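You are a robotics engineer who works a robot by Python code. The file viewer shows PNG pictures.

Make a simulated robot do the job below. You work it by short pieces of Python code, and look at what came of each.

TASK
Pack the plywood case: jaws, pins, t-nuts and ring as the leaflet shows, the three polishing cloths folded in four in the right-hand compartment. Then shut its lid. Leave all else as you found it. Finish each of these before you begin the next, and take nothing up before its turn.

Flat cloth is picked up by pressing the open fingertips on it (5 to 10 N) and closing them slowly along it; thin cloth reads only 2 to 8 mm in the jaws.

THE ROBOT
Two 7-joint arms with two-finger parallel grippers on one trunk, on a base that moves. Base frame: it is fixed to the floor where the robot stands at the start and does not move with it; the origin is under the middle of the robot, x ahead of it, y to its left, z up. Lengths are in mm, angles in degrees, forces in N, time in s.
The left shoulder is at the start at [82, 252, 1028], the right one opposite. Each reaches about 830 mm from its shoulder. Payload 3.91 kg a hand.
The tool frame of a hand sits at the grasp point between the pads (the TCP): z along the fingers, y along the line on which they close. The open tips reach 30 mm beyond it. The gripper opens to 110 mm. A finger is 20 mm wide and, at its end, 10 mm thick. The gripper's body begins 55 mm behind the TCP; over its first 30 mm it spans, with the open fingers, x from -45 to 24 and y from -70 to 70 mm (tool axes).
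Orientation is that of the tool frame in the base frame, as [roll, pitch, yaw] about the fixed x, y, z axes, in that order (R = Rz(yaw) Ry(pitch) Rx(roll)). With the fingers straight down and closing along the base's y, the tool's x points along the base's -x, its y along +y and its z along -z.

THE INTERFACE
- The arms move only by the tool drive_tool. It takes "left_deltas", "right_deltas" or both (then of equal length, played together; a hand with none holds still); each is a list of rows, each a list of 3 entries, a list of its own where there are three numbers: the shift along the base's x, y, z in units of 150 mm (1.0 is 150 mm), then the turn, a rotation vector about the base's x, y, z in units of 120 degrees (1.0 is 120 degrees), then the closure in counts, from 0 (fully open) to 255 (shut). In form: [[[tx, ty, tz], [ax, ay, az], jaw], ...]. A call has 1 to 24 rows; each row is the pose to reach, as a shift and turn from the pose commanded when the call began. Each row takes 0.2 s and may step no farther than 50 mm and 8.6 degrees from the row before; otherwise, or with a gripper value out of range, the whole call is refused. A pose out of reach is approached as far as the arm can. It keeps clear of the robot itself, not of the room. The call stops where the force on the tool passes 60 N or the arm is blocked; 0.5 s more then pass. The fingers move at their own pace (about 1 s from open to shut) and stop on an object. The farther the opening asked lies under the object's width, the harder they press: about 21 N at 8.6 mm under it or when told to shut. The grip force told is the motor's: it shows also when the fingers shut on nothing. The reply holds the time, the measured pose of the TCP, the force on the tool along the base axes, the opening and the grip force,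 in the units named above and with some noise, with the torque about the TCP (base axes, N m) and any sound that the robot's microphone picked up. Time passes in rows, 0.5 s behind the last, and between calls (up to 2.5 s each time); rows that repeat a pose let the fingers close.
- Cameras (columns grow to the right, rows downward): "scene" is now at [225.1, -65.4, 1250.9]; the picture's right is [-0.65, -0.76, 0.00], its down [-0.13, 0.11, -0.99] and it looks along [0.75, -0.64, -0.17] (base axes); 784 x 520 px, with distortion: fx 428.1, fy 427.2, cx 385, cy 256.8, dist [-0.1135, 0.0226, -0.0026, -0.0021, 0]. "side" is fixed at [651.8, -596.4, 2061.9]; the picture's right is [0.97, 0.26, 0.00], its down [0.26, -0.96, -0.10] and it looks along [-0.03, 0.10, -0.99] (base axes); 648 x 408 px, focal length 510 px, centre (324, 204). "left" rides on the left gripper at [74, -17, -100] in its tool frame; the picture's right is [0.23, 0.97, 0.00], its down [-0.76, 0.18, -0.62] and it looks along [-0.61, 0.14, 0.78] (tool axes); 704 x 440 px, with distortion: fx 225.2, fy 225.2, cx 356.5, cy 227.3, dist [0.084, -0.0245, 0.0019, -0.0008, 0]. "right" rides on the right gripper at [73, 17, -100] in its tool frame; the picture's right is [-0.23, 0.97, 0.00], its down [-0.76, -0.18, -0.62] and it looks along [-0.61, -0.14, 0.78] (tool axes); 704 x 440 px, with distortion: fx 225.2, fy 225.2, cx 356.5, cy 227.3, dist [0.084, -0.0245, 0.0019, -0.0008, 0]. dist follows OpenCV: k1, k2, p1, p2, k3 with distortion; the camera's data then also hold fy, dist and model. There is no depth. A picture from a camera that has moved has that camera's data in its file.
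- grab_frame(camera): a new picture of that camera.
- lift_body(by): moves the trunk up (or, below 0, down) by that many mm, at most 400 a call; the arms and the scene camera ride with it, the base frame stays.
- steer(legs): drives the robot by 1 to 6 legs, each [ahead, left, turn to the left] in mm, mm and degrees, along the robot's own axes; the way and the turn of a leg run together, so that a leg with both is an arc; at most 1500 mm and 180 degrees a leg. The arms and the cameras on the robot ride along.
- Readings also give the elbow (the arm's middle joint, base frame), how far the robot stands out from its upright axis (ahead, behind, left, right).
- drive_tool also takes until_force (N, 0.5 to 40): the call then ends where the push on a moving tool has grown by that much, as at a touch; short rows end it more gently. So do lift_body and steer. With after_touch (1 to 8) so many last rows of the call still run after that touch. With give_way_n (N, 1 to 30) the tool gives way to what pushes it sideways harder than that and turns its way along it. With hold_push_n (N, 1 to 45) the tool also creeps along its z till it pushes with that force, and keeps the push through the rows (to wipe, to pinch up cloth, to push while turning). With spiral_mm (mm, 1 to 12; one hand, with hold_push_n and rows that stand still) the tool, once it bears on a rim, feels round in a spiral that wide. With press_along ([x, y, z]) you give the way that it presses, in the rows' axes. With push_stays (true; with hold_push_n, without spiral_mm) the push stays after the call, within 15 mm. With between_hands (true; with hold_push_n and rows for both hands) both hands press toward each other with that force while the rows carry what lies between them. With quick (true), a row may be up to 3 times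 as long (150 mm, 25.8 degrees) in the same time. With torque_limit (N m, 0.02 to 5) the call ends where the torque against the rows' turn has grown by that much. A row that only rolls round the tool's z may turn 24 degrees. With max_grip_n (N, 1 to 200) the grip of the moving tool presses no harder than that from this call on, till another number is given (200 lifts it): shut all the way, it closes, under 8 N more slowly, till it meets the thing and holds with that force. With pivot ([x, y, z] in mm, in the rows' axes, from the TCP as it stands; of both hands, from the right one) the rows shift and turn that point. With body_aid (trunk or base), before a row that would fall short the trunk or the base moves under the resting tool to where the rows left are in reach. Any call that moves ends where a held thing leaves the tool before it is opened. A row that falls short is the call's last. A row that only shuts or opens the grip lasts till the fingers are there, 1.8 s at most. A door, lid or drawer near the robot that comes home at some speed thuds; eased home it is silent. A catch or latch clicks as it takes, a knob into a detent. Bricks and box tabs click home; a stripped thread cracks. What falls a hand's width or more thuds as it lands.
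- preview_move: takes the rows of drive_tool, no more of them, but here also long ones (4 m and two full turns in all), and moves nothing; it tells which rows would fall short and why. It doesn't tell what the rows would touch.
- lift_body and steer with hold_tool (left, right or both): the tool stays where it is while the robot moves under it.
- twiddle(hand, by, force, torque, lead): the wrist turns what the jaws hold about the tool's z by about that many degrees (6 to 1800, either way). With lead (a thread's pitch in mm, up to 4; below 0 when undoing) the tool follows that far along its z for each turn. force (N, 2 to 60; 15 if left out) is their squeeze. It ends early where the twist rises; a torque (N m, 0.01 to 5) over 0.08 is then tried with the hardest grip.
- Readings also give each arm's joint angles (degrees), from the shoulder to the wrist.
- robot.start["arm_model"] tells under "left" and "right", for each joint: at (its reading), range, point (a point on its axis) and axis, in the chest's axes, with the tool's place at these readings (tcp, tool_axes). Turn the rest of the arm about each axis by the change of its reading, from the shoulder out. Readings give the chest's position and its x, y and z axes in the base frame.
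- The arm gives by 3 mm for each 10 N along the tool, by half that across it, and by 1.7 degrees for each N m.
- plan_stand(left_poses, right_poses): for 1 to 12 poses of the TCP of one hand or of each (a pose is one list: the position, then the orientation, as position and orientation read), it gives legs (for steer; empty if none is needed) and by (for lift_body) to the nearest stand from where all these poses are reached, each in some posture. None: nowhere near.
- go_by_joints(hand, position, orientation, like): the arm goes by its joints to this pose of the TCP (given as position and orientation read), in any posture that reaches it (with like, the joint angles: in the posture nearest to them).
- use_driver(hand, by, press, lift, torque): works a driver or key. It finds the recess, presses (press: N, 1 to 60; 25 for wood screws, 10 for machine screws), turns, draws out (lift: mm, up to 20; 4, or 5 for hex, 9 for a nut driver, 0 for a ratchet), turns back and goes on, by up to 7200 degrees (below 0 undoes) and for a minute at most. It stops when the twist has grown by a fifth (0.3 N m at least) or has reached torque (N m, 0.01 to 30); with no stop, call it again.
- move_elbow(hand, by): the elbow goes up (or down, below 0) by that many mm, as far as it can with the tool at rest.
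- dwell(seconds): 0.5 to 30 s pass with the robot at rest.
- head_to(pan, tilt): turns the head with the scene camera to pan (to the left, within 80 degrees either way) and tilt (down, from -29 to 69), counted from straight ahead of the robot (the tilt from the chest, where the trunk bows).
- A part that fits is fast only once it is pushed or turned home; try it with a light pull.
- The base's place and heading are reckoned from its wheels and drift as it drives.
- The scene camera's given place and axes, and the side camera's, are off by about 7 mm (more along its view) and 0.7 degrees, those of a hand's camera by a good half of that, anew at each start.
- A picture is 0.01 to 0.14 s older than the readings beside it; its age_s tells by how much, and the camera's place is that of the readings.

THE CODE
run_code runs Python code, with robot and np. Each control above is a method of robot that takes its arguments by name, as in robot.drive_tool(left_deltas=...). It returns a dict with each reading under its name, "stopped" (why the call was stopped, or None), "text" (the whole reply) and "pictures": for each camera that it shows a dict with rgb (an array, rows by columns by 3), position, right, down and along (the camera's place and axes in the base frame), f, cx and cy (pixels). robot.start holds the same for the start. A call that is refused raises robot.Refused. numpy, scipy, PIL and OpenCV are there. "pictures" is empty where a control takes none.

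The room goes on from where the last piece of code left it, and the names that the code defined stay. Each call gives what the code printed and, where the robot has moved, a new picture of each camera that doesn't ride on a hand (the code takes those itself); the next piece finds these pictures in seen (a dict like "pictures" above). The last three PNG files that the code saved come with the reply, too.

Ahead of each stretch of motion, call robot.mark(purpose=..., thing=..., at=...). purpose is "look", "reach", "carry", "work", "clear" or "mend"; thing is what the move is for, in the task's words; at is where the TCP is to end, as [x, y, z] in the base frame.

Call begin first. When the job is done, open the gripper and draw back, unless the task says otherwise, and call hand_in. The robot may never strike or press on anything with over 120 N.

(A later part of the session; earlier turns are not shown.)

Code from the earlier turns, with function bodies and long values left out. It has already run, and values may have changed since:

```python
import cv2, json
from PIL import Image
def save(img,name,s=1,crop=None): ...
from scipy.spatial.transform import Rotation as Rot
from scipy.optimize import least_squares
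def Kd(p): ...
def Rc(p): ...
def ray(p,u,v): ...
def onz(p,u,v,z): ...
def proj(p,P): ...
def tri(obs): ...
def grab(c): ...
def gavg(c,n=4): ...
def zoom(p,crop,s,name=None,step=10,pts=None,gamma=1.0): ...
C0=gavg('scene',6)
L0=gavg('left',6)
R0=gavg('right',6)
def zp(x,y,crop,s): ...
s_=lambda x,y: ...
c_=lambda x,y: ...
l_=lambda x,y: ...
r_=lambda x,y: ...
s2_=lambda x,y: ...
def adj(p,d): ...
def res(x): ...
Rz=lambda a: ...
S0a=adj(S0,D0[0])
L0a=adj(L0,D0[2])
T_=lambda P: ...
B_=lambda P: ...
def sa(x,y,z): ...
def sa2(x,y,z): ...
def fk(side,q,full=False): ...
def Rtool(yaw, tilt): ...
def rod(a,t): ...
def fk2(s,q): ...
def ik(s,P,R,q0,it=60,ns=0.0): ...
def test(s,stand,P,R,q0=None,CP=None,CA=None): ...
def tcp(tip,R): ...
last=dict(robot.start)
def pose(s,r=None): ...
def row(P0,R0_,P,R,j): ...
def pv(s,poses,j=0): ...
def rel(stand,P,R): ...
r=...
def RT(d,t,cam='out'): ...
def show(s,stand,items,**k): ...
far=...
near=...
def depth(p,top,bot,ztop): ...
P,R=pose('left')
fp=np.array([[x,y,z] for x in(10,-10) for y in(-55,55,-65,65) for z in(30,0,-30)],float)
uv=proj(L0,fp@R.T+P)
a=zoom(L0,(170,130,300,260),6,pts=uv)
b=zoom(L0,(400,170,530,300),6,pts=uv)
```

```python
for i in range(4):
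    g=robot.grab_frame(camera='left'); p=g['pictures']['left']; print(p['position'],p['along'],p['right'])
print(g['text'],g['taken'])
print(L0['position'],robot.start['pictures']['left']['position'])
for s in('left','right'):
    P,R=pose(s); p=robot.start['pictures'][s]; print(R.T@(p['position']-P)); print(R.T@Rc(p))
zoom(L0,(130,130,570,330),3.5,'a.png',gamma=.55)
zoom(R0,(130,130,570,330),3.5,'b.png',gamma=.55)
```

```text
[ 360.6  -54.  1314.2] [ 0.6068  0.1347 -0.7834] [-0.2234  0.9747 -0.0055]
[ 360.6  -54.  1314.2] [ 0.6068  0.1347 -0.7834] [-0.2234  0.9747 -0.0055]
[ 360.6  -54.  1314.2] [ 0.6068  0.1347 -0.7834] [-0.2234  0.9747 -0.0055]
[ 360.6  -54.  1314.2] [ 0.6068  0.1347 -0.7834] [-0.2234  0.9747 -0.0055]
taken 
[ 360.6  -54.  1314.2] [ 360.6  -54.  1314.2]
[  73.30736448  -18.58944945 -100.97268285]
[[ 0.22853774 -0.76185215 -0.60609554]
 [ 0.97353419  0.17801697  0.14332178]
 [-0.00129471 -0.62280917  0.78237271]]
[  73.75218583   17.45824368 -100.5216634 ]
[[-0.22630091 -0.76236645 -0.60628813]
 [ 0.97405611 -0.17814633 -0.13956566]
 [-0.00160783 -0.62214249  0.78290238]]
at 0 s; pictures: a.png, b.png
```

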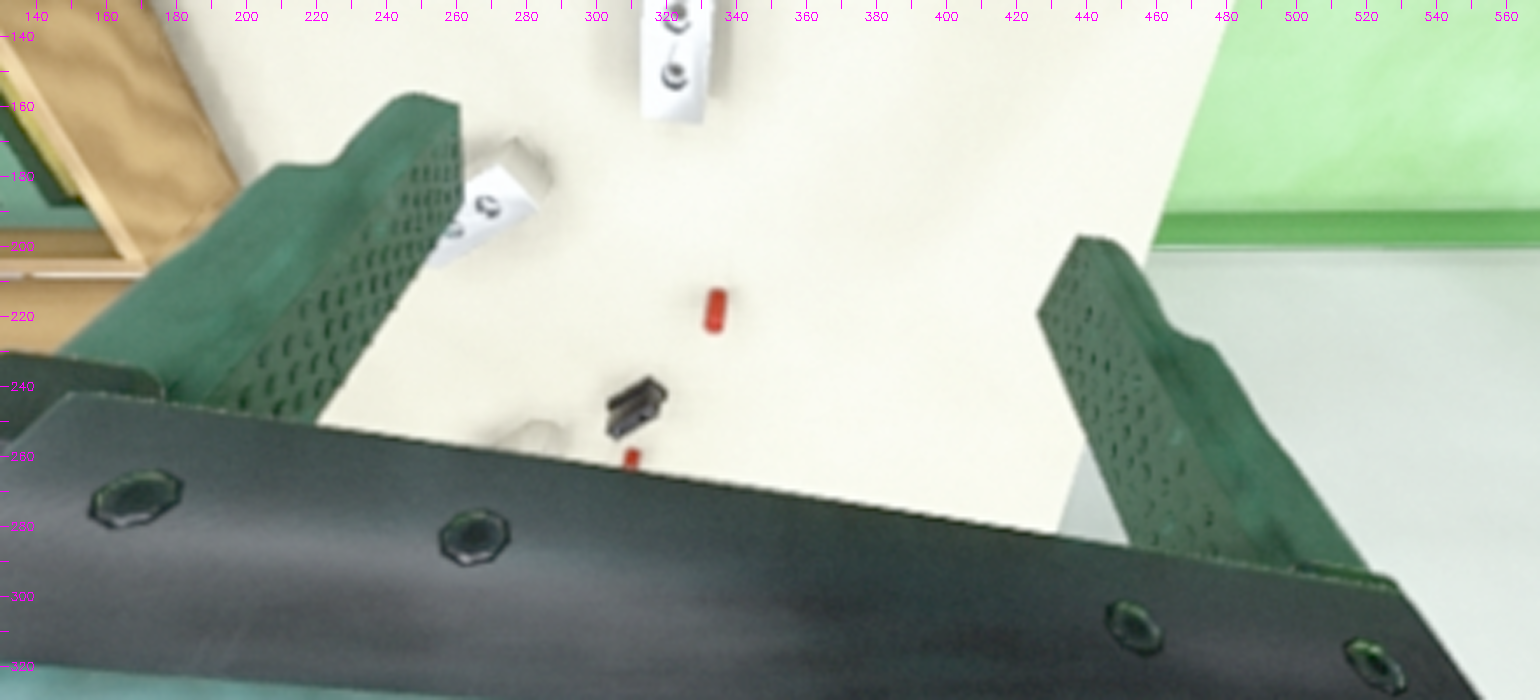

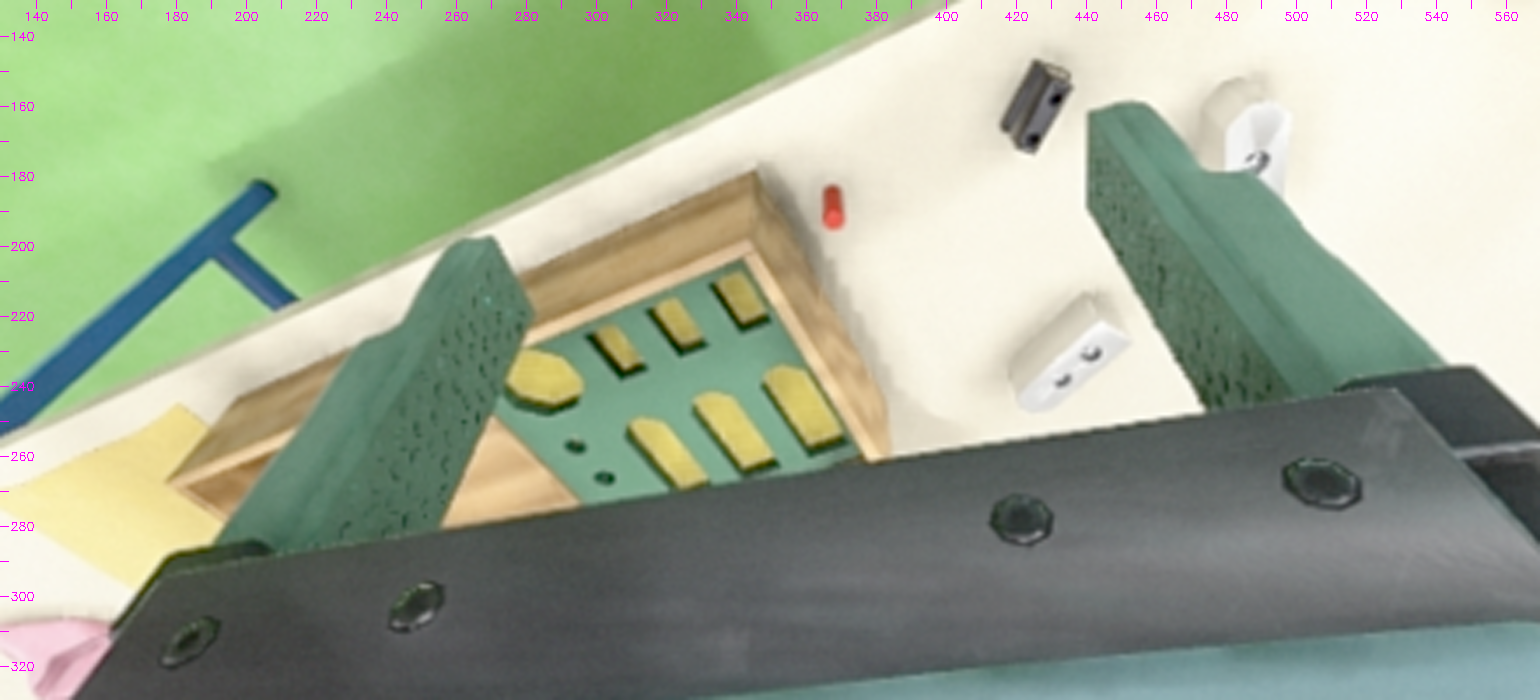

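```python
def orth(M):
    U,_,V=np.linalg.svd(M); return U@V
MN={'left':(np.array([73.6,-17.2,-100.4]),orth(np.array([[.2275,-.762,-.6062],[.9738,.178,.1412],[0,-.6225,.7826]]))),
    'right':(np.array([73.6,17.2,-100.4]),orth(np.array([[-.2275,-.762,-.6062],[.9738,-.178,-.1412],[0,-.6225,.7826]])))}
HE={'left':np.zeros(6),'right':np.zeros(6)}
def toolcam(s,he=None,p=L0):
    he=HE[s] if he is None else he
    q={k:p[k] for k in('f','fy','cx','cy','dist')}; q['position']=MN[s][0]+he[:3]
    q['right'],q['down'],q['along']=(Rot.from_rotvec(np.radians(he[3:])).as_matrix()@MN[s][1]).T; return q
FO={'left':dict(c=[((10,-1),(261,159.2)),((-10,-1),(262.3,187)),((10,1),(437.5,196.5)),((-10,1),(425.8,219.3))],e=[((-10,-1),(219.5,250.5)),((-10,1),(452,285))]),
    'right':dict(c=[((10,-1),(271,197)),((-10,-1),(282.5,219.5)),((10,1),(440.2,161)),((-10,1),(440,188.5))],e=[((-10,-1),(255,280)),((-10,1),(474,247.5))])}
def fres(s,he,hw,zt,xs=1):
    c=toolcam(s,he); r=[]
    for (x,sg),uv in FO[s]['c']: r+=list(proj(c,[x*xs,sg*hw,zt])[0]-uv)
    for (x,sg),uv in FO[s]['e']:
        d=ray(c,*uv); n=np.cross(d,[0,0,1.]); n/=np.linalg.norm(n); r.append(n@(np.array([x*xs,sg*hw,0])-c['position'])*2)
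    return np.array(r)
for s in HE:
    f=lambda x:np.r_[fres(s,x[:6],x[6],x[7],x[8])/.6,x[:3]/3,x[3:6]/.35,(x[6]-55)/.5,(x[7]-30)/1,(x[8]-1)/.05]
    so=least_squares(f,np.r_[np.zeros(6),55,30,1]); print(s,so.x.round(2),so.fun[:10].round(1)); HE[s]=so.x[:6]
def toolpose(s,p):
    R=Rc(p)@MN[s][1].T; return np.array(p['position'])-R@MN[s][0],R
def fix(s,p,he=None):
    P,R=toolpose(s,p); c=toolcam(s,he); q=dict(p); q['position']=P+R@c['position']
    q['right'],q['down'],q['along']=(R@Rc(c)).T; q['tool']=(P,R); q['raw']=p; return q
def hg(s,n=2): return fix(s,gavg(s,n))
def cur(s): return toolpose(s,grab(s))
print(cur('left'),cur('right'))
```

```text
left [-1.19  3.64  2.01 -0.06 -0.15  0.05 55.29 29.78  0.94] [ 0.3 -0.6  0.1  0.6  0.   0.2 -0.7  0.1 -0.1  0.4]
right [-0.46  2.14 -0.92  0.27  0.05 -0.05 55.02 30.1   0.95] [-1.  -0.1  0.4 -0.4 -0.3  0.2 -0.2  0.4  0.6  0.6]
(array([ 434.27022485,  -37.64744965, 1213.70994045]), array([[-0.99999188,  0.00403021,  0.00001497],
       [ 0.00403006,  0.99997685, -0.00548246],
       [-0.00003707, -0.00548235, -0.99998497]])) (array([ 287.35724019, -320.30722022, 1242.08367904]), array([[-0.99998135,  0.00589637,  0.00159393],
       [ 0.0058904 ,  0.99997571, -0.00372614],
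       [-0.00161586, -0.00371668, -0.99999179]]))
at 0 s; pictures: none, as the robot has not moved
```

```python
from scipy.spatial.transform import Slerp
from scipy.ndimage import gaussian_filter1d
WF={'th':12.7,'t':np.zeros(3)}
def tb(P): return Rz(WF['th'])@np.array(P,float)+WF['t']
def bt(P): return Rz(-WF['th'])@(np.array(P,float)-WF['t'])
def tbR(R): return Rz(WF['th'])@R
def btR(R): return Rz(-WF['th'])@R
JAW={'left':0,'right':0}
def cnt(w): return int(np.clip(round(255*(1-w/110)),0,255))
def dense(P0,R0_,wps,v,w,rnd):
    Ps=[P0]+[np.array(p,float) for p,_ in wps]; Rs=[R0_]+[r for _,r in wps]
    c=[0]
    for i in range(len(wps)):
        c.append(c[-1]+max(np.linalg.norm(Ps[i+1]-Ps[i])/v,np.degrees(Rot.from_matrix(Rs[i+1]@Rs[i].T).magnitude())/w,1e-3))
    s=np.linspace(0,c[-1],400); Pd=np.array([np.interp(s,c,np.array(Ps)[:,k]) for k in range(3)]).T
    Q=Slerp(c,Rot.from_matrix(np.array(Rs)))(np.clip(s,0,c[-1])).as_quat()
    for i in range(1,len(Q)):
        if Q[i]@Q[i-1]<0:Q[i]*=-1
    if rnd and len(wps)>1:
        sg=min(rnd/c[-1]*400,60)
        def sm(A):
            E=np.vstack([2*A[0]-A[:0:-1],A,2*A[-1]-A[-2::-1]]); return gaussian_filter1d(E,sg,axis=0)[399:799]
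        Pd=sm(Pd);Q=sm(Q)
    return Pd,Q,c[-1]
def prof(n):
    k=min(2.5,n/2); t=np.arange(n)+.5; v=np.minimum(1,np.minimum(t,n-t)/k); return np.cumsum(v)/v.sum()
def plan(spec,v=42,w=7.5,rnd=.5,n=None):
    # spec: side -> (waypoints, jaw counts or function of progress)
    D={s:cur(s) for s in spec}; E={s:dense(*D[s],spec[s][0],v,w,rnd) for s in spec}
    c=max(e[2] for e in E.values())
    if n is None:
        n=1
        while np.diff(np.r_[0,prof(n)]).max()*c>1.0: n+=1
    u=prof(n); out={}
    for s in spec:
        Pd,Q,_=E[s]; j=spec[s][1]; L=[]
        for ui in u:
            P=np.array([np.interp(ui*399,np.arange(400),Pd[:,k]) for k in range(3)]); q=np.array([np.interp(ui*399,np.arange(400),Q[:,k]) for k in range(4)])
            L.append((P,Rot.from_quat(q).as_matrix(),JAW[s] if j is None else (j(ui) if callable(j) else j)))
        out[s]=L
    return D,out
def rep(r,sides=('left','right')):
    print('t',r.get('clock'),'stopped',r['stopped'],[ (k,r[k]) for k in r if 'short' in k or 'sound' in k or 'hear' in k])
    for s in sides:
        print(' ',s,'T',bt(r[s+'_position']).round(1),'F',r[s+'_wrist_force'],'M',r[s+'_wrist_torque'],'w',r[s+'_gripper_width'],'g',r[s+'_grasp_force'],'q',r[s+'_joint angles'],'elb',bt(r[s+'_elbow']).round(0))
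def run(D,out,dry=False,quiet=False,hold=0,**kw):
    global last
    out={s:L+[L[-1]]*hold for s,L in out.items()}
    n=len(next(iter(out.values())))
    if dry:
        idx=np.unique(np.linspace(0,n-1,min(n,24)).round().astype(int))
        r=robot.preview_move(**{s+'_deltas':[row(*D[s],*out[s][i]) for i in idx] for s in out}); print(n,'rows:',r['text']); return r
    k=int(np.ceil(n/24)); per=int(np.ceil(n/k)); base=dict(D)
    for i in range(0,n,per):
        r=robot.drive_tool(**{s+'_deltas':[row(*base[s],*x) for x in out[s][i:i+per]] for s in out},**kw); last=r
        for s in out: x=out[s][i:i+per][-1]; base[s]=x[:2]; JAW[s]=x[2]
        if r['stopped']: break
    if not quiet: rep(r,tuple(out))
    return r
def mv(s,wps,j=None,v=42,w=7.5,rnd=.5,n=None,**kw):
    # waypoints in the table frame
    return run(*plan({s:([(tb(p),tbR(R)) for p,R in wps],j)},v,w,rnd,n),**kw)
def curT(s):
    P,R=cur(s); return bt(P),btR(R)
def mark(purpose,thing,P): robot.mark(purpose=purpose,thing=thing,at=[float(x) for x in tb(P).round(0)])
def onT(p,u,v,z): return bt(onz(p,u,v,z+WF['t'][2]))
def projT(p,P): return proj(p,np.array([tb(x) for x in np.atleast_2d(P)]))
RA=RT(-8,5,'in'); tipA=np.array([472,-191,875.])
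hov=tipA-30*RA[:,2]+[0,0,75]
mv('left',[(hov,RA)],cnt(62),dry=True)
mark('reach','jaw',hov)
r=mv('left',[(hov,RA)],cnt(62)); print(r['text'])
L1=hg('left',4); save(L1['rgb'],'a.png',2)
```

```text
9 rows: every row is in reach
t 2.4 stopped None []
  left T [ 469.  -189.2  978.9] F [-0.1, 0.0, -0.1] M [-0.01, -0.01, 0.0] w 62.7 g 0.1 q [148.3, -2.0, -96.3, 76.5, -69.8, 88.2, -98.5] elb [ 424.  121. 1160.]
clock: 2.4
left_position: [499.1, -81.5, 978.9]
left_orientation: [-179.8, 5.0, -175.5]
left_wrist_force: [-0.1, 0.0, -0.1]
left_wrist_torque: [-0.01, -0.01, 0.0]
left_gripper_width: 62.7
left_grasp_force: 0.1
left_joint angles: [148.3, -2.0, -96.3, 76.5, -69.8, 88.2, -98.5]
left_elbow: [386.9, 211.1, 1160.0]
right_position: [287.5, -320.7, 1241.8]
right_orientation: [-179.7, 0.0, 179.6]
right_wrist_force: [-0.4, 0.0, -0.2]
right_wrist_torque: [0.0, -0.06, -0.01]
right_gripper_width: 110.0
right_grasp_force: 0.1
right_joint angles: [49.6, 143.3, 25.6, 99.9, -25.9, 110.4, -151.4]
right_elbow: [35.9, -440.9, 1300.1]
left joints allow a turn about the tool's z of: [70.0, -280.0]
trunk travel left (down, up): [-289.0, 225.0]
robot x, y, heading: [0.3, 0.7, -0.2]
stands out: [540.0, 320.0, 310.0, 520.0]
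chest position: [65.8, -0.0, 1039.5]
chest axes: [[0.8271, 0.0, -0.5621], [0.0, 1.0, -0.0001], [0.5621, 0.0001, 0.8271]]
head pan, tilt: [-40.3, 9.7]
at 2 s; pictures: scene, side, a.png
```

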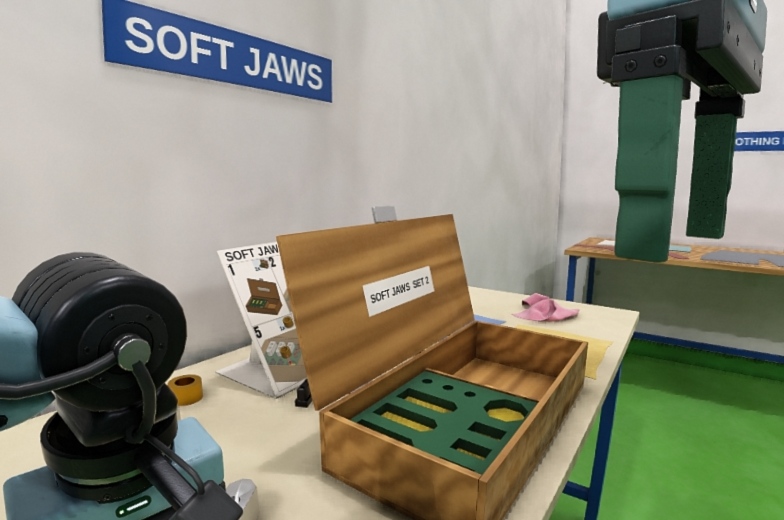

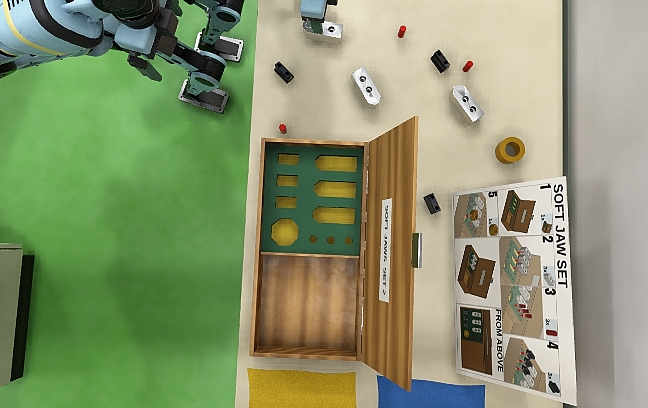

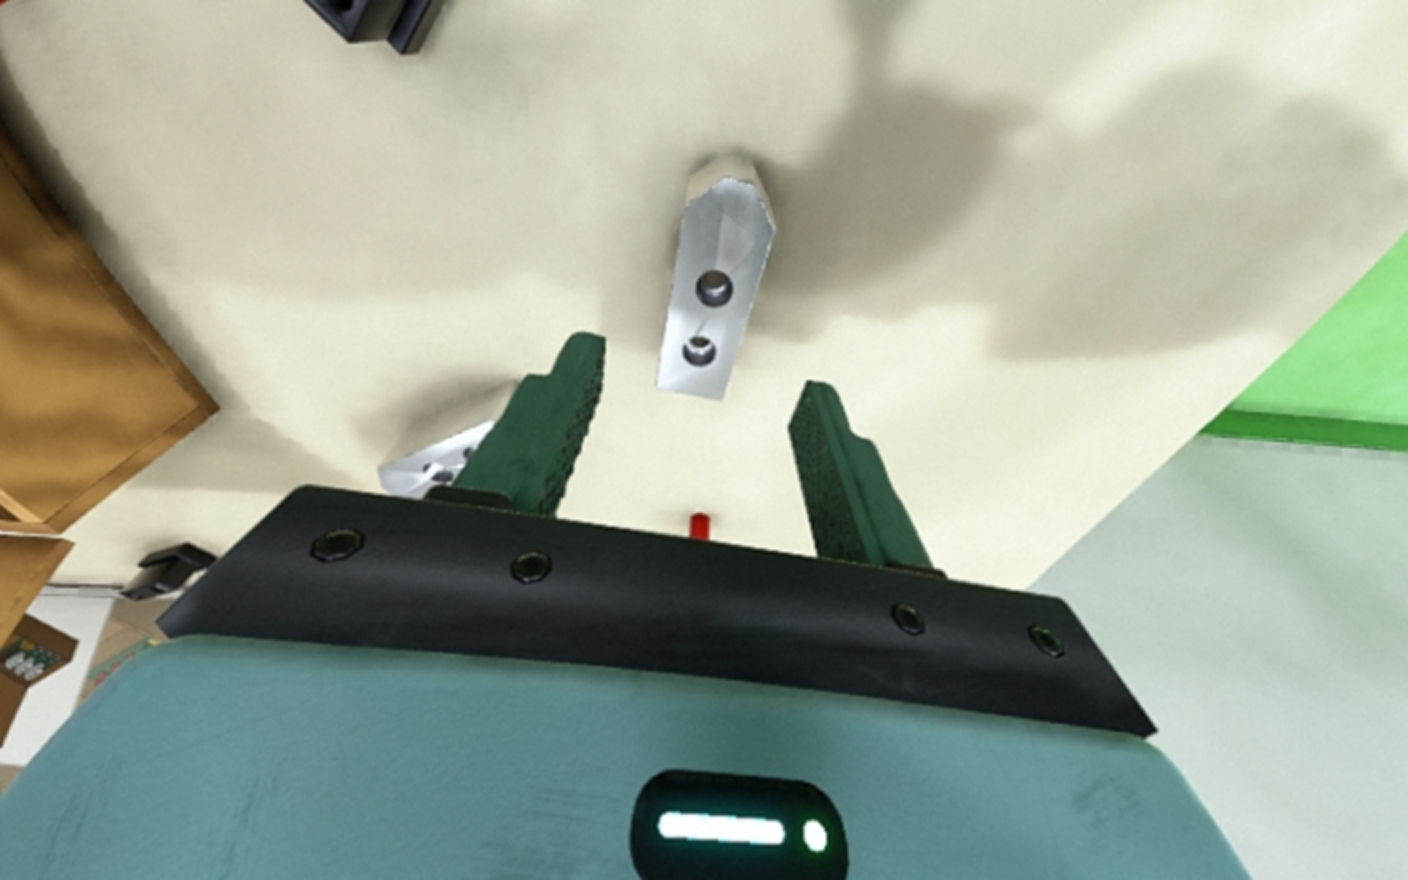

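```python
def ortho(p,c,z,half=70,s=6,name=None,polys=(),gamma=1,step=10,hb=None):
    # top view in the table frame: up = +a, left = +b
    hb=hb or half
    a=c[0]+half-(np.arange(int(2*half*s))+.5)/s; b=c[1]+hb-(np.arange(int(2*hb*s))+.5)/s
    A,B=np.meshgrid(a,b,indexing='ij'); P=np.c_[A.ravel(),B.ravel(),np.full(A.size,z)]@Rz(WF['th']).T+WF['t']
    uv=proj(p,P).reshape(len(a),len(b),2).astype(np.float32)
    im=cv2.remap(p['rgb'],uv[...,0],uv[...,1],cv2.INTER_CUBIC)
    if gamma!=1: im=(255*(im/255.)**gamma).astype(np.uint8)
    im=im.copy(); f=lambda x,y:(int(round((c[1]+hb-y)*s-.5)),int(round((c[0]+half-x)*s-.5)))
    for x in range(int(np.ceil((c[0]-half)/step))*step,int(c[0]+half),step):
        q=f(x,c[1]+hb); cv2.line(im,(0,q[1]),(8,q[1]),(255,0,255),1)
        if x%(2*step)==0: cv2.putText(im,str(x),(10,q[1]+4),0,.4,(255,0,255),1)
    for y in range(int(np.ceil((c[1]-hb)/step))*step,int(c[1]+hb),step):
        q=f(c[0]+half,y); cv2.line(im,(q[0],0),(q[0],8),(255,0,255),1)
        if y%(2*step)==0: cv2.putText(im,str(y),(q[0]-16,20),0,.4,(255,0,255),1)
    for pl in polys:
        q=np.array([f(x,y) for x,y in np.array(pl)[:,:2]],np.int32); cv2.polylines(im,[q],True,(255,0,255),1)
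    if name: Image.fromarray(im).save(name)
    return im
def op(x,y,c,half=70,s=6,hb=None): return np.array([c[0]+half-(y+.5)/s,c[1]+(hb or half)-(x+.5)/s])
L0f=fix('left',L0)
for n,a,b in [('h1',zp(1293,541,(0,0),4),zp(714,288,(0,0),2)),('h2',zp(1291,607,(0,0),4),zp(699,351,(0,0),2)),('c1',zp(1252,657,(0,0),4),zp(656,387,(0,0),2)),('c2',zp(1324,661,(0,0),4),zp(723,400,(0,0),2)),('botBL',zp(797,728,(0,0),4),zp(219,408,(0,0),2))]:
    X,e=tri([(L0f,)+a,(L1,)+b]); print(n,bt(X).round(1),e, onT(L1,*b,892).round(1))
save(np.hstack([ortho(L1,(472,-191),892,60,6),ortho(S0a,(472,-191),892,60,6)]),'a.png')
```

```text
h1 [ 466.3 -189.8  890.2] [1.3 1.3] [ 464.4 -189.   892. ]
h2 [ 497.5 -194.1  886.3] [1. 1.] [ 493.4 -193.2  892. ]
c1 [ 525.1 -215.9  879.1] [2. 2.] [ 514.9 -212.6  892. ]
c2 [ 523.4 -180.3  887.4] [1. 1.] [ 519.2 -179.8  892. ]
botBL [ 584.1 -473.4  852.8] [2. 2.] [ 550. -422.  892.]
at 2 s; pictures: a.png
```

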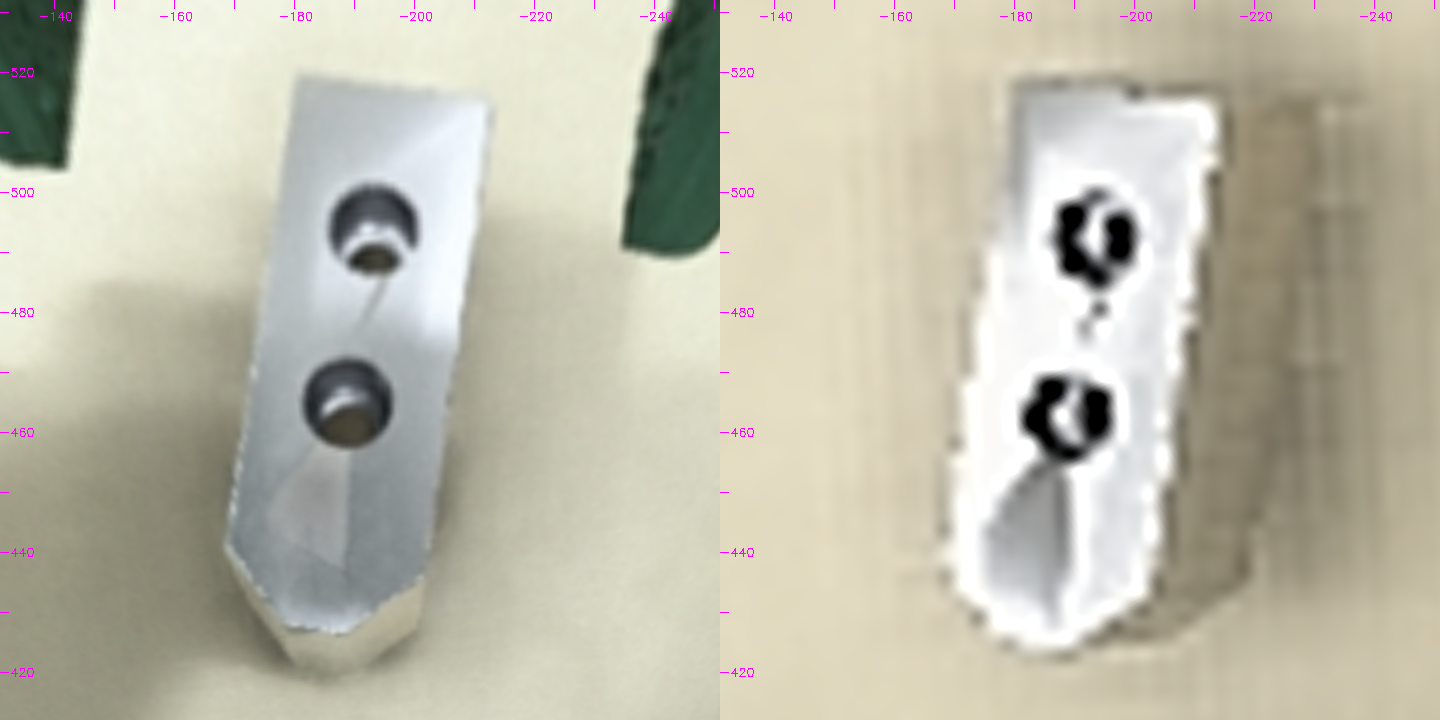

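```python
def down_grip(s,P,R,wopen,via=(),v=30,**kw):
    D,out=plan({s:([(tb(p),tbR(r)) for p,r in list(via)+[(P,R)]],cnt(wopen))},v=v)
    x=out[s][-1]; out[s]+=[x,(x[0],x[1],255)]
    return run(D,out,**kw)
RA=RT(-7.8,5,'in'); PA=np.array([473,-190.3,873.])-30*RA[:,2]
mark('reach','jaw',PA)
r=down_grip('left',PA,RA,50)
L2=hg('left',4); print(bt(L2['tool'][0]))
save(L2['rgb'],'a.png',2); ortho(L2,(472,-191),892,60,6,'b.png');
```

```text
t 4.5 stopped None []
  left T [ 470.4 -189.6  902.5] F [-0.2, -0.1, 0.1] M [-0.01, -0.01, 0.0] w 34.8 g 20.7 q [141.8, -1.7, -100.7, 80.8, -75.7, 81.7, -94.8] elb [ 437.  120. 1123.]
[ 470.61748538 -190.71105675  903.12627862]
at 5 s; pictures: scene, side, a.png, b.png
```

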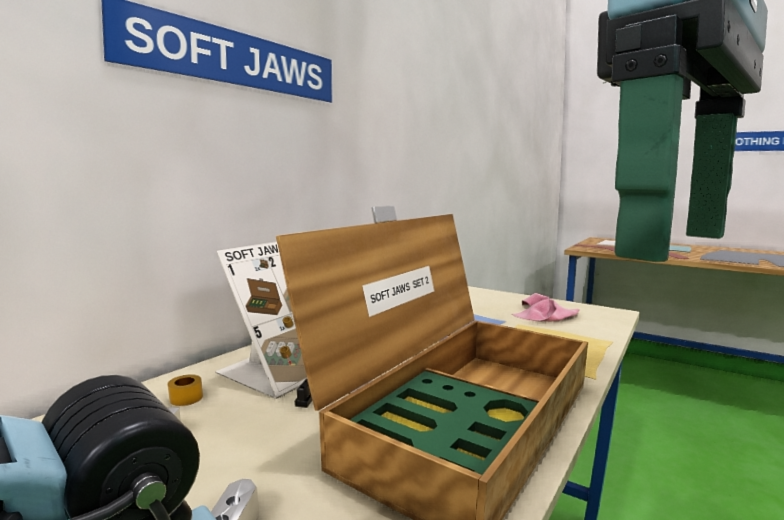

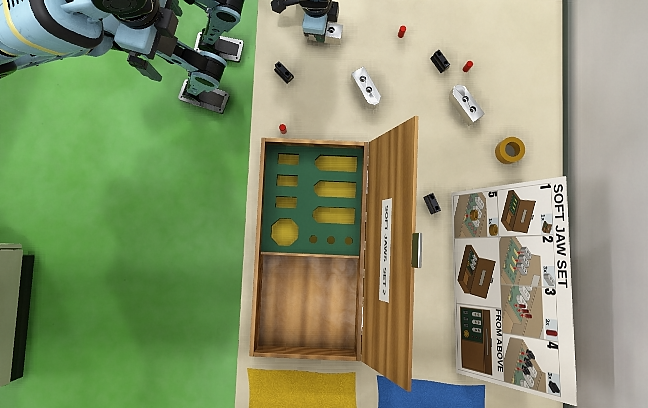

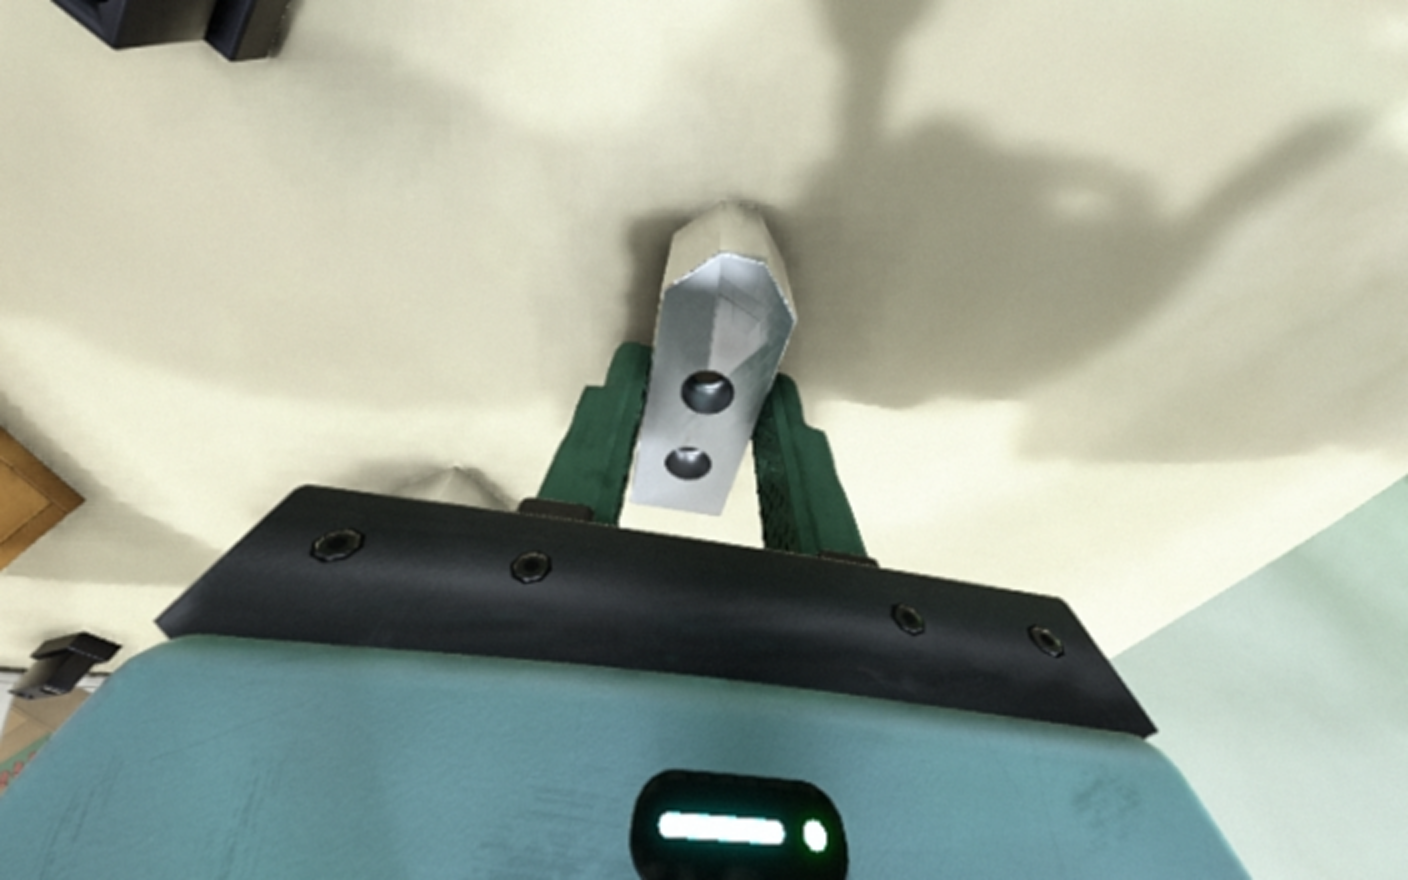

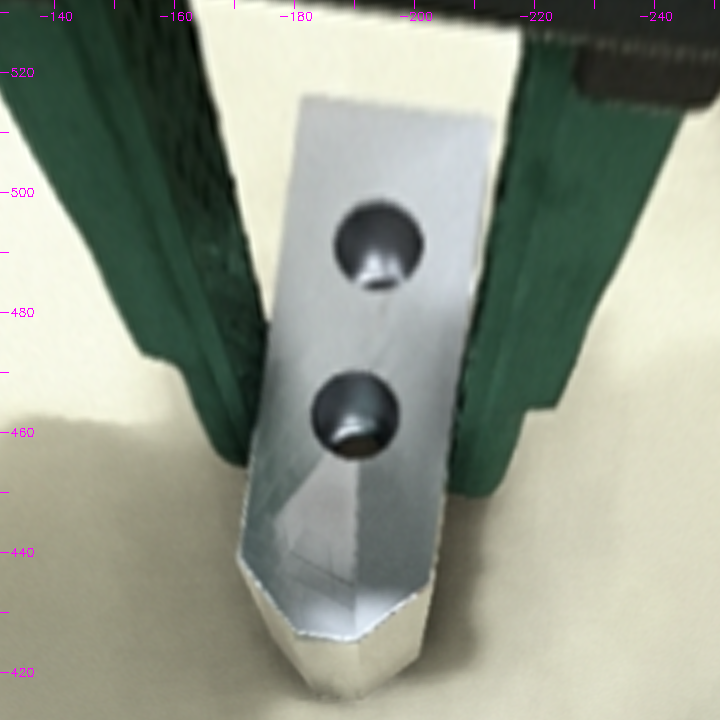

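```python
def trT(obs): 
    X,e=tri(obs); return bt(X).round(1),e
z2=lambda x,y:zp(x,y,(0,0),2)
for n,a,b in [('h1',(714,288),(707,391)),('h2',(699,351),(688,462)),('c1',(656,387),(630,502)),('c2',(723,400),(721,515)),('botBL',(219,408),(85,499)),('nosebot',(722,154),(727,200))]:
    print(n,*trT([(L1,)+z2(*a),(L2,)+z2(*b)]))
GA=L2['tool']; GA=(bt(GA[0]),btR(GA[1]))
def goto(a,b,turn,**kw):
    global last
    x,y,h=last['robot x, y, heading']; P=tb([a,b,0]); dh=turn+WF['th']-h
    d=(Rz(-h)@(P-[x,y,0]))[:2]; t=np.radians(dh)
    V=np.eye(2) if abs(t)<1e-4 else np.array([[np.sin(t),-(1-np.cos(t))],[1-np.cos(t),np.sin(t)]])/t
    u=np.linalg.solve(V,d); r=robot.steer(legs=[[float(u[0]),float(u[1]),float(dh)]],**kw); last=r
    x,y,h=r['robot x, y, heading']; print('leg',u.round(0),round(dh,1),'stand',bt([x,y,0]).round(0),round(h-WF['th'],1),r['stopped'],r['stands out'],r['chest position']); return r
mark('carry','jaw',(516,-638,1000))
r=mv('left',[(PA+[0,0,45],RA),(PA+[-5,40,115],RT(15,5,'in'))])
r=goto(70,-430,-20); rep(r)
L3=hg('left',4); save(L3['rgb'],'a.png',2)
```

```text
h1 [ 467.9 -189.4  883.8] [0.6 0.6]
h2 [ 498.  -193.7  884.2] [0.4 0.4]
c1 [ 518.5 -213.7  886.8] [0.5 0.5]
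c2 [ 524.7 -179.7  884.6] [0.3 0.3]
botBL [ 591.  -479.9  846.9] [0.1 0.1]
nosebot [ 431.4 -188.9  829.7] [0.6 0.6]
t 6.2 stopped None []
  left T [ 465.9 -148.  1017.4] F [0.0, 0.1, -3.3] M [-0.03, 0.01, -0.01] w 34.8 g 20.7 q [153.6, 3.7, -96.1, 81.5, -65.0, 91.6, -75.9] elb [ 420.  156. 1189.]
leg [ 189. -394.] -7.1 stand [  68. -431.    0.] -19.4 None [530.0, 320.0, 320.0, 520.0] [230.3, -414.5, 1038.5]
t 10.6 stopped None []
  left T [ 516.6 -634.3 1017. ] F [0.0, 0.0, -3.3] M [0.0, 0.01, 0.0] w 34.8 g 20.8 q [153.6, 3.6, -96.2, 81.5, -65.0, 91.6, -76.0] elb [ 506. -327. 1188.]
  right T [ 236.3 -831.1 1242. ] F [-0.6, -0.1, -0.2] M [0.01, -0.08, -0.01] w 110.0 g 0.1 q [49.6, 143.4, 25.6, 99.8, -25.8, 110.5, -151.5] elb [ -41. -860. 1300.]
at 11 s; pictures: scene, side, a.png
```

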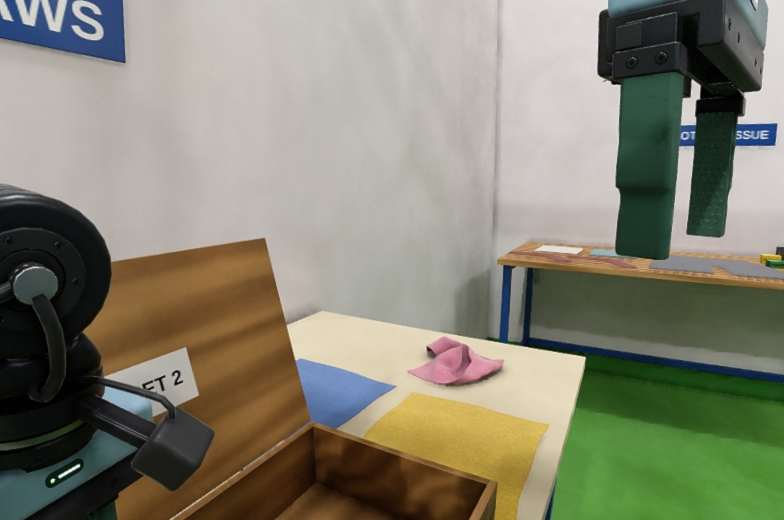

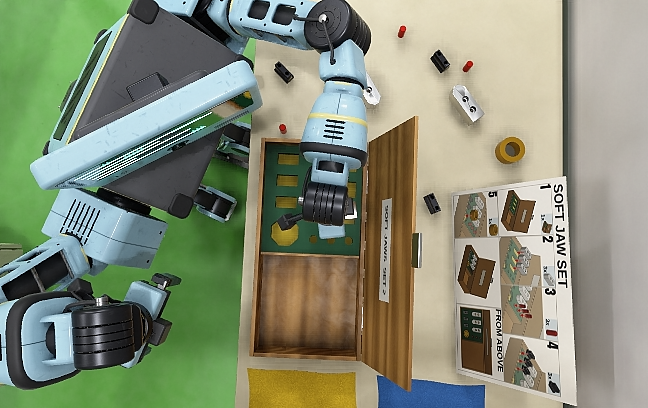

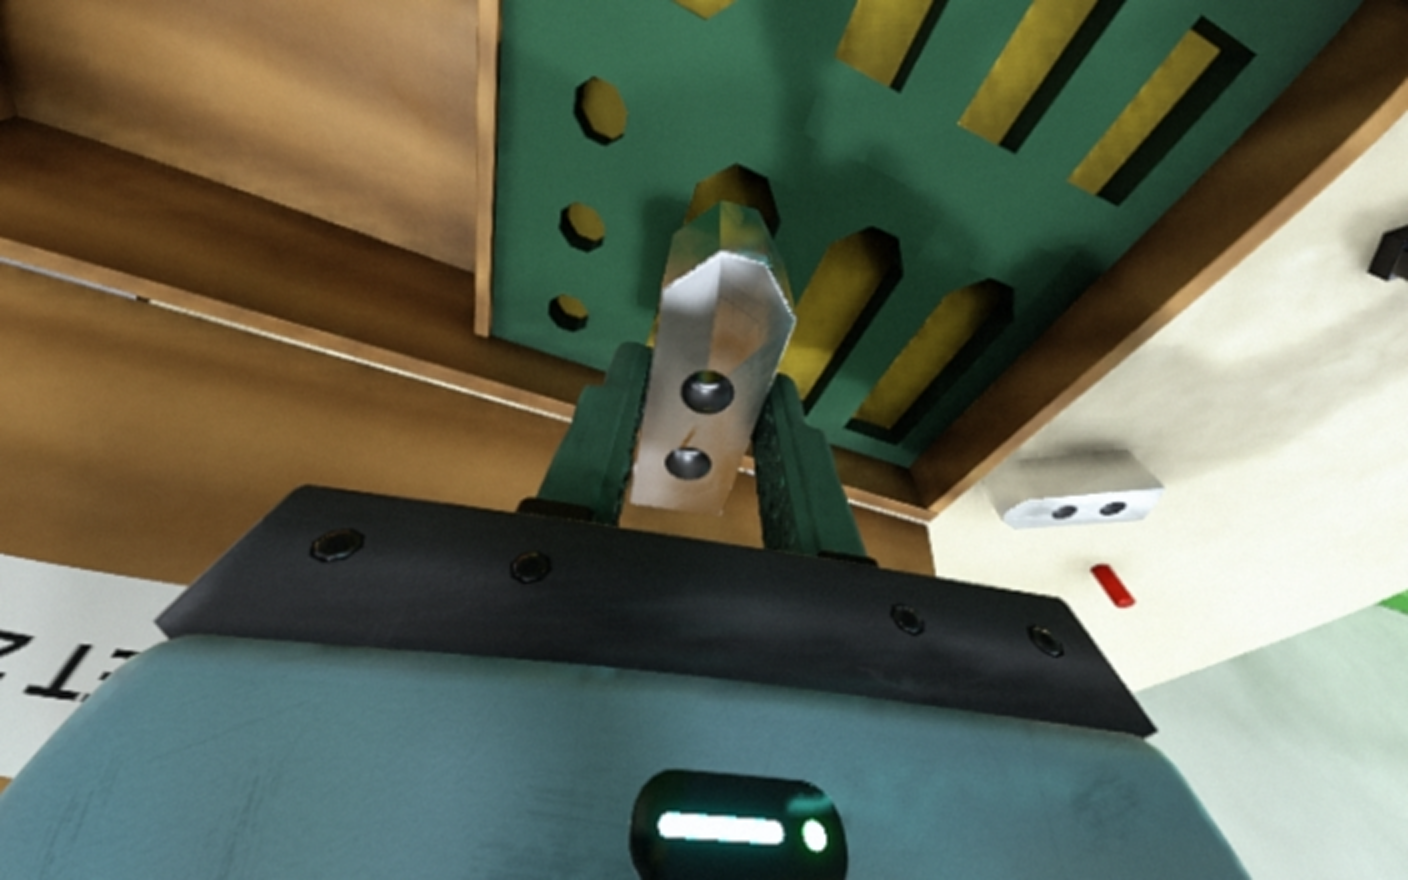

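```python
def jpoly(b): return np.array([(467.4,b+5.7),(480.4,b+18.65),(564.3,b+18.65),(564.3,b-18.65),(480.4,b-18.65),(467.4,b-5.7)])
def rect(a,b,la,lb): return np.array([(a-la/2,b+lb/2),(a+la/2,b+lb/2),(a+la/2,b-lb/2),(a-la/2,b-lb/2)])
def ngon(a,b,d,n=8,ph=22.5): 
    t=np.radians(ph+np.arange(n)*360/n); return np.c_[a+d/2/np.cos(np.pi/n)*np.cos(t),b+d/2/np.cos(np.pi/n)*np.sin(t)]
JB=[-519,-578.4,-637.9]; TB=[-514.3,-563.8,-613.4]; PHA=[472.9,512.6,552.4]
def foam(): return [jpoly(b) for b in JB]+[rect(407.7,b,48,26.2) for b in TB]+[ngon(407.8,-681.7,62.5)]+[ngon(a,-694.6,17) for a in PHA]
def refit(p,cor,apply=True):
    def f(x):
        P=np.array([c[0] for c in cor],float); c0=np.array([480,-600,0.])
        Q=(P-c0)@Rz(x[3]).T+c0+x[:3]
        return (projT(p,Q)-np.array([c[1] for c in cor])).ravel()
    so=least_squares(f,np.zeros(4),loss='soft_l1'); x=so.x; print('fit',x.round(2),'rms',np.sqrt((so.fun**2).mean()).round(2))
    if apply: shiftW(x)
    return x
def shiftW(x):
    c0=np.array([480,-600,0.]); t=tb(c0+x[:3]); WF['th']+=x[3]; WF['t']=t-Rz(WF['th'])@c0
cor=[((PHA[0],-694.6,912),z2(600,110)),((PHA[1],-694.6,912),z2(581,226)),((PHA[2],-694.6,912),z2(568,313)),
((383.7,-527.4,912),z2(1200,15)),((383.7,-501.3,912),z2(1256,55)),((431.7,-501.3,912),z2(1117,206)),((431.7,-527.4,912),z2(1067,180)),
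((431.7,-550.6,912),z2(1015,154)),((431.7,-576.8,912),z2(957,124)),((431.7,-600.3,912),z2(899,93)),((431.7,-626.6,912),z2(835,60)),
((564.3,-500.4,912),z2(897,444)),((564.3,-537.6,912),z2(845,427))]
refit(L3,cor)
ortho(L3,(470,-610),912,125,5,'a.png',foam(),gamma=.7,hb=140);
```

```text
fit [ 4.52  2.73 -4.39  0.18] rms 0.76
at 11 s; pictures: a.png
```

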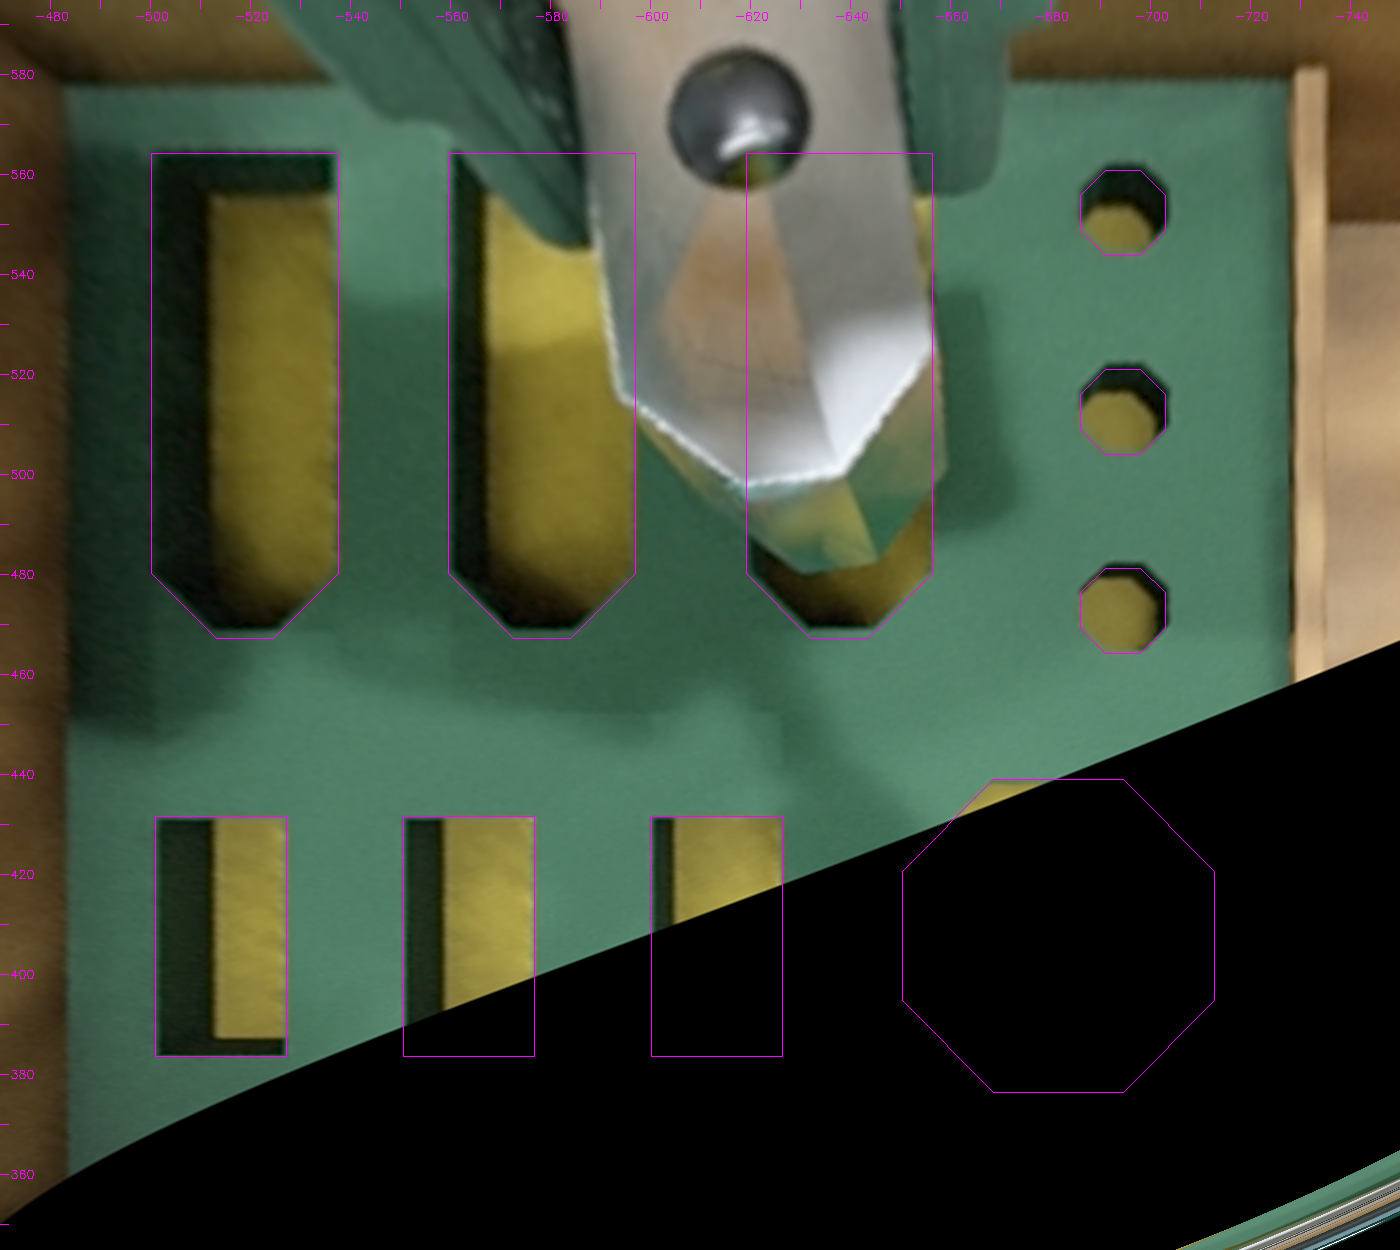

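```python
def jpoly(b): return np.array([(469,b+6.2),(481,b+18.6),(564.5,b+18.6),(564.5,b-18.6),(481,b-18.6),(469,b-6.2)])
PHA=[473.2,513.1,553.1]
def foam(): return [jpoly(b) for b in JB]+[rect(407.7,b,48,26.2) for b in TB]+[ngon(407.8,-681.7,62.5)]+[ngon(a,-694.5,17.3) for a in PHA]
zoom(L2,(300,85,410,270),6,'a.png')
# jaw outline in the tool frame, for several assumed top heights
Pt,Rt_=L2['tool']
for z in (887,885,883):
    q={n:Rz(-4.9)@(onz(L2,*z2(*uv),z)-Pt) for n,uv in dict(c1=(630,502),c2=(721,515),s1=(664,290),s2=(796,319),n1=(721,252),n2=(765,262),h1=(707,391.5),h2=(688,462.5)).items()}
    print(z,{k:v[:2].round(1).tolist() for k,v in q.items()})
for z in (849,847,845): print(z,[(Rz(-4.9)@(onz(L2,*z2(*uv),z)-Pt)).round(1) for uv in [(726,201),(760,208),(672,233)]])
```

```text
887 {'c1': [50.3, -16.8], 'c2': [49.3, 17.4], 's1': [-31.5, -16.7], 's2': [-32.0, 17.0], 'n1': [-43.3, -5.4], 'n2': [-43.6, 5.1], 'h1': [-4.8, -0.1], 'h2': [25.1, 0.0]}
885 {'c1': [52.7, -16.8], 'c2': [51.7, 18.0], 's1': [-30.6, -16.8], 's2': [-31.1, 17.6], 'n1': [-42.7, -5.2], 'n2': [-42.9, 5.4], 'h1': [-3.4, 0.2], 'h2': [27.0, 0.3]}
883 {'c1': [55.2, -16.9], 'c2': [54.1, 18.5], 's1': [-29.7, -16.9], 's2': [-30.2, 18.2], 'n1': [-42.0, -5.0], 'n2': [-42.2, 5.8], 'h1': [-2.0, 0.4], 'h2': [29.0, 0.5]}
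849 [array([-43.8,  -4.3, -54.1]), array([-44.4,   5.7, -54.1]), array([-31.9, -18.1, -54.1])]
847 [array([-43.3,  -4.2, -56.1]), array([-43.9,   5.9, -56.1]), array([-31.2, -18.1, -56.1])]
845 [array([-42.8,  -4.1, -58.1]), array([-43.4,   6.2, -58.1]), array([-30.5, -18.2, -58.1])]
at 11 s; pictures: a.png
```

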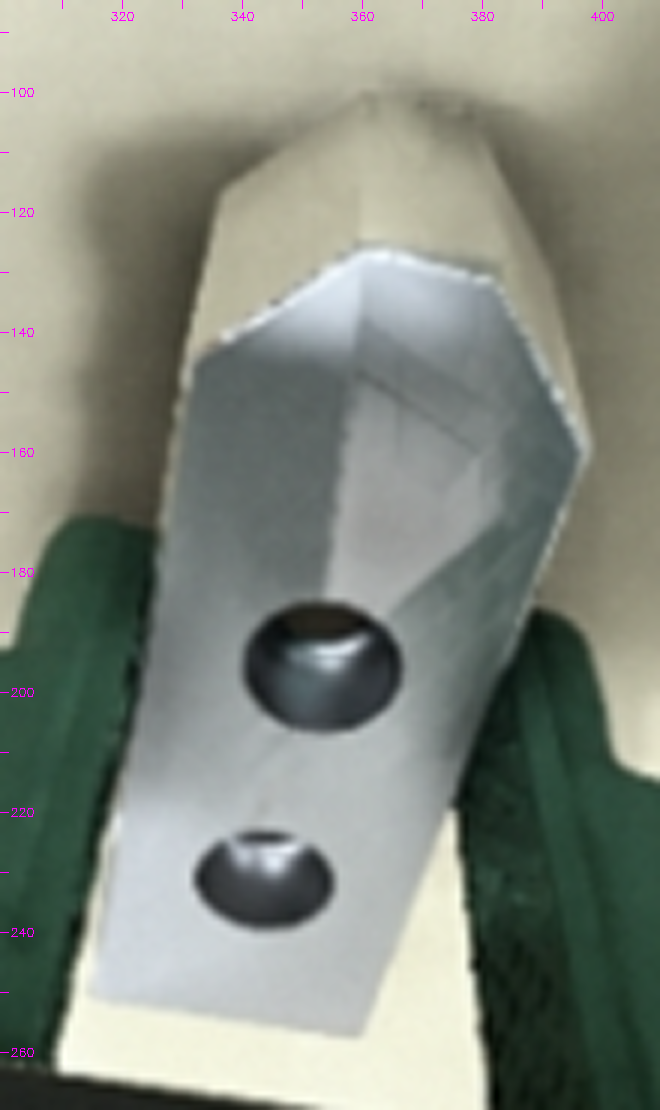

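```python
Rp=Rz(7.8)@GA[1]
Pp=np.array([516.75-3.5,JB[2]-.2,912+55.6])
mark('carry','jaw',Pp-[0,0,14])
r=mv('left',[(Pp+[0,0,5],Rp)],v=25)
L4=hg('left',4); print(curT('left')[0]-Pp, np.degrees(Rot.from_matrix(curT('left')[1]@Rp.T).as_rotvec()))
def heldjaw(p,Rg,off,zb):
    # outline of the held jaw's base in the table frame; Rg = tool orientation in the jaw's frame
    P,R=p['tool'];P=bt(P);M=btR(R)@Rg.T
    o=np.array([(-46.85,5.3),(-35,17.1),(46.85,17.1),(46.85,-17.1),(-35,-17.1),(-46.85,-5.3)])+off
    return np.c_[o,np.full(6,zb)]@M.T+P
hj=heldjaw(L4,Rp,(3.5,.2),-55.6); print(hj.round(1))
a=ortho(L4,(500,-630),912,60,7,None,foam(),gamma=.7,hb=80); save(a,'a.png')
zoom(L4,(260,60,460,220),6,'b.png',pts=projT(L4,hj),gamma=.7);
```

```text
t 11.5 stopped None []
  left T [ 513.1 -637.1  971.5] F [-0.1, 0.1, -3.3] M [-0.01, 0.01, 0.0] w 34.8 g 21.0 q [148.9, 4.6, -97.8, 86.3, -70.1, 87.3, -80.8] elb [ 516. -329. 1167.]
[-0.25723619  0.12813172  4.68921761] [ 0.19642477 -0.07942166  0.08249164]
[[ 469.7 -632.3  916.6]
 [ 481.5 -620.5  916.7]
 [ 563.4 -620.4  916.8]
 [ 563.4 -654.6  916.7]
 [ 481.6 -654.7  916.6]
 [ 469.7 -642.9  916.6]]
at 11 s; pictures: scene, side, a.png, b.png
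```

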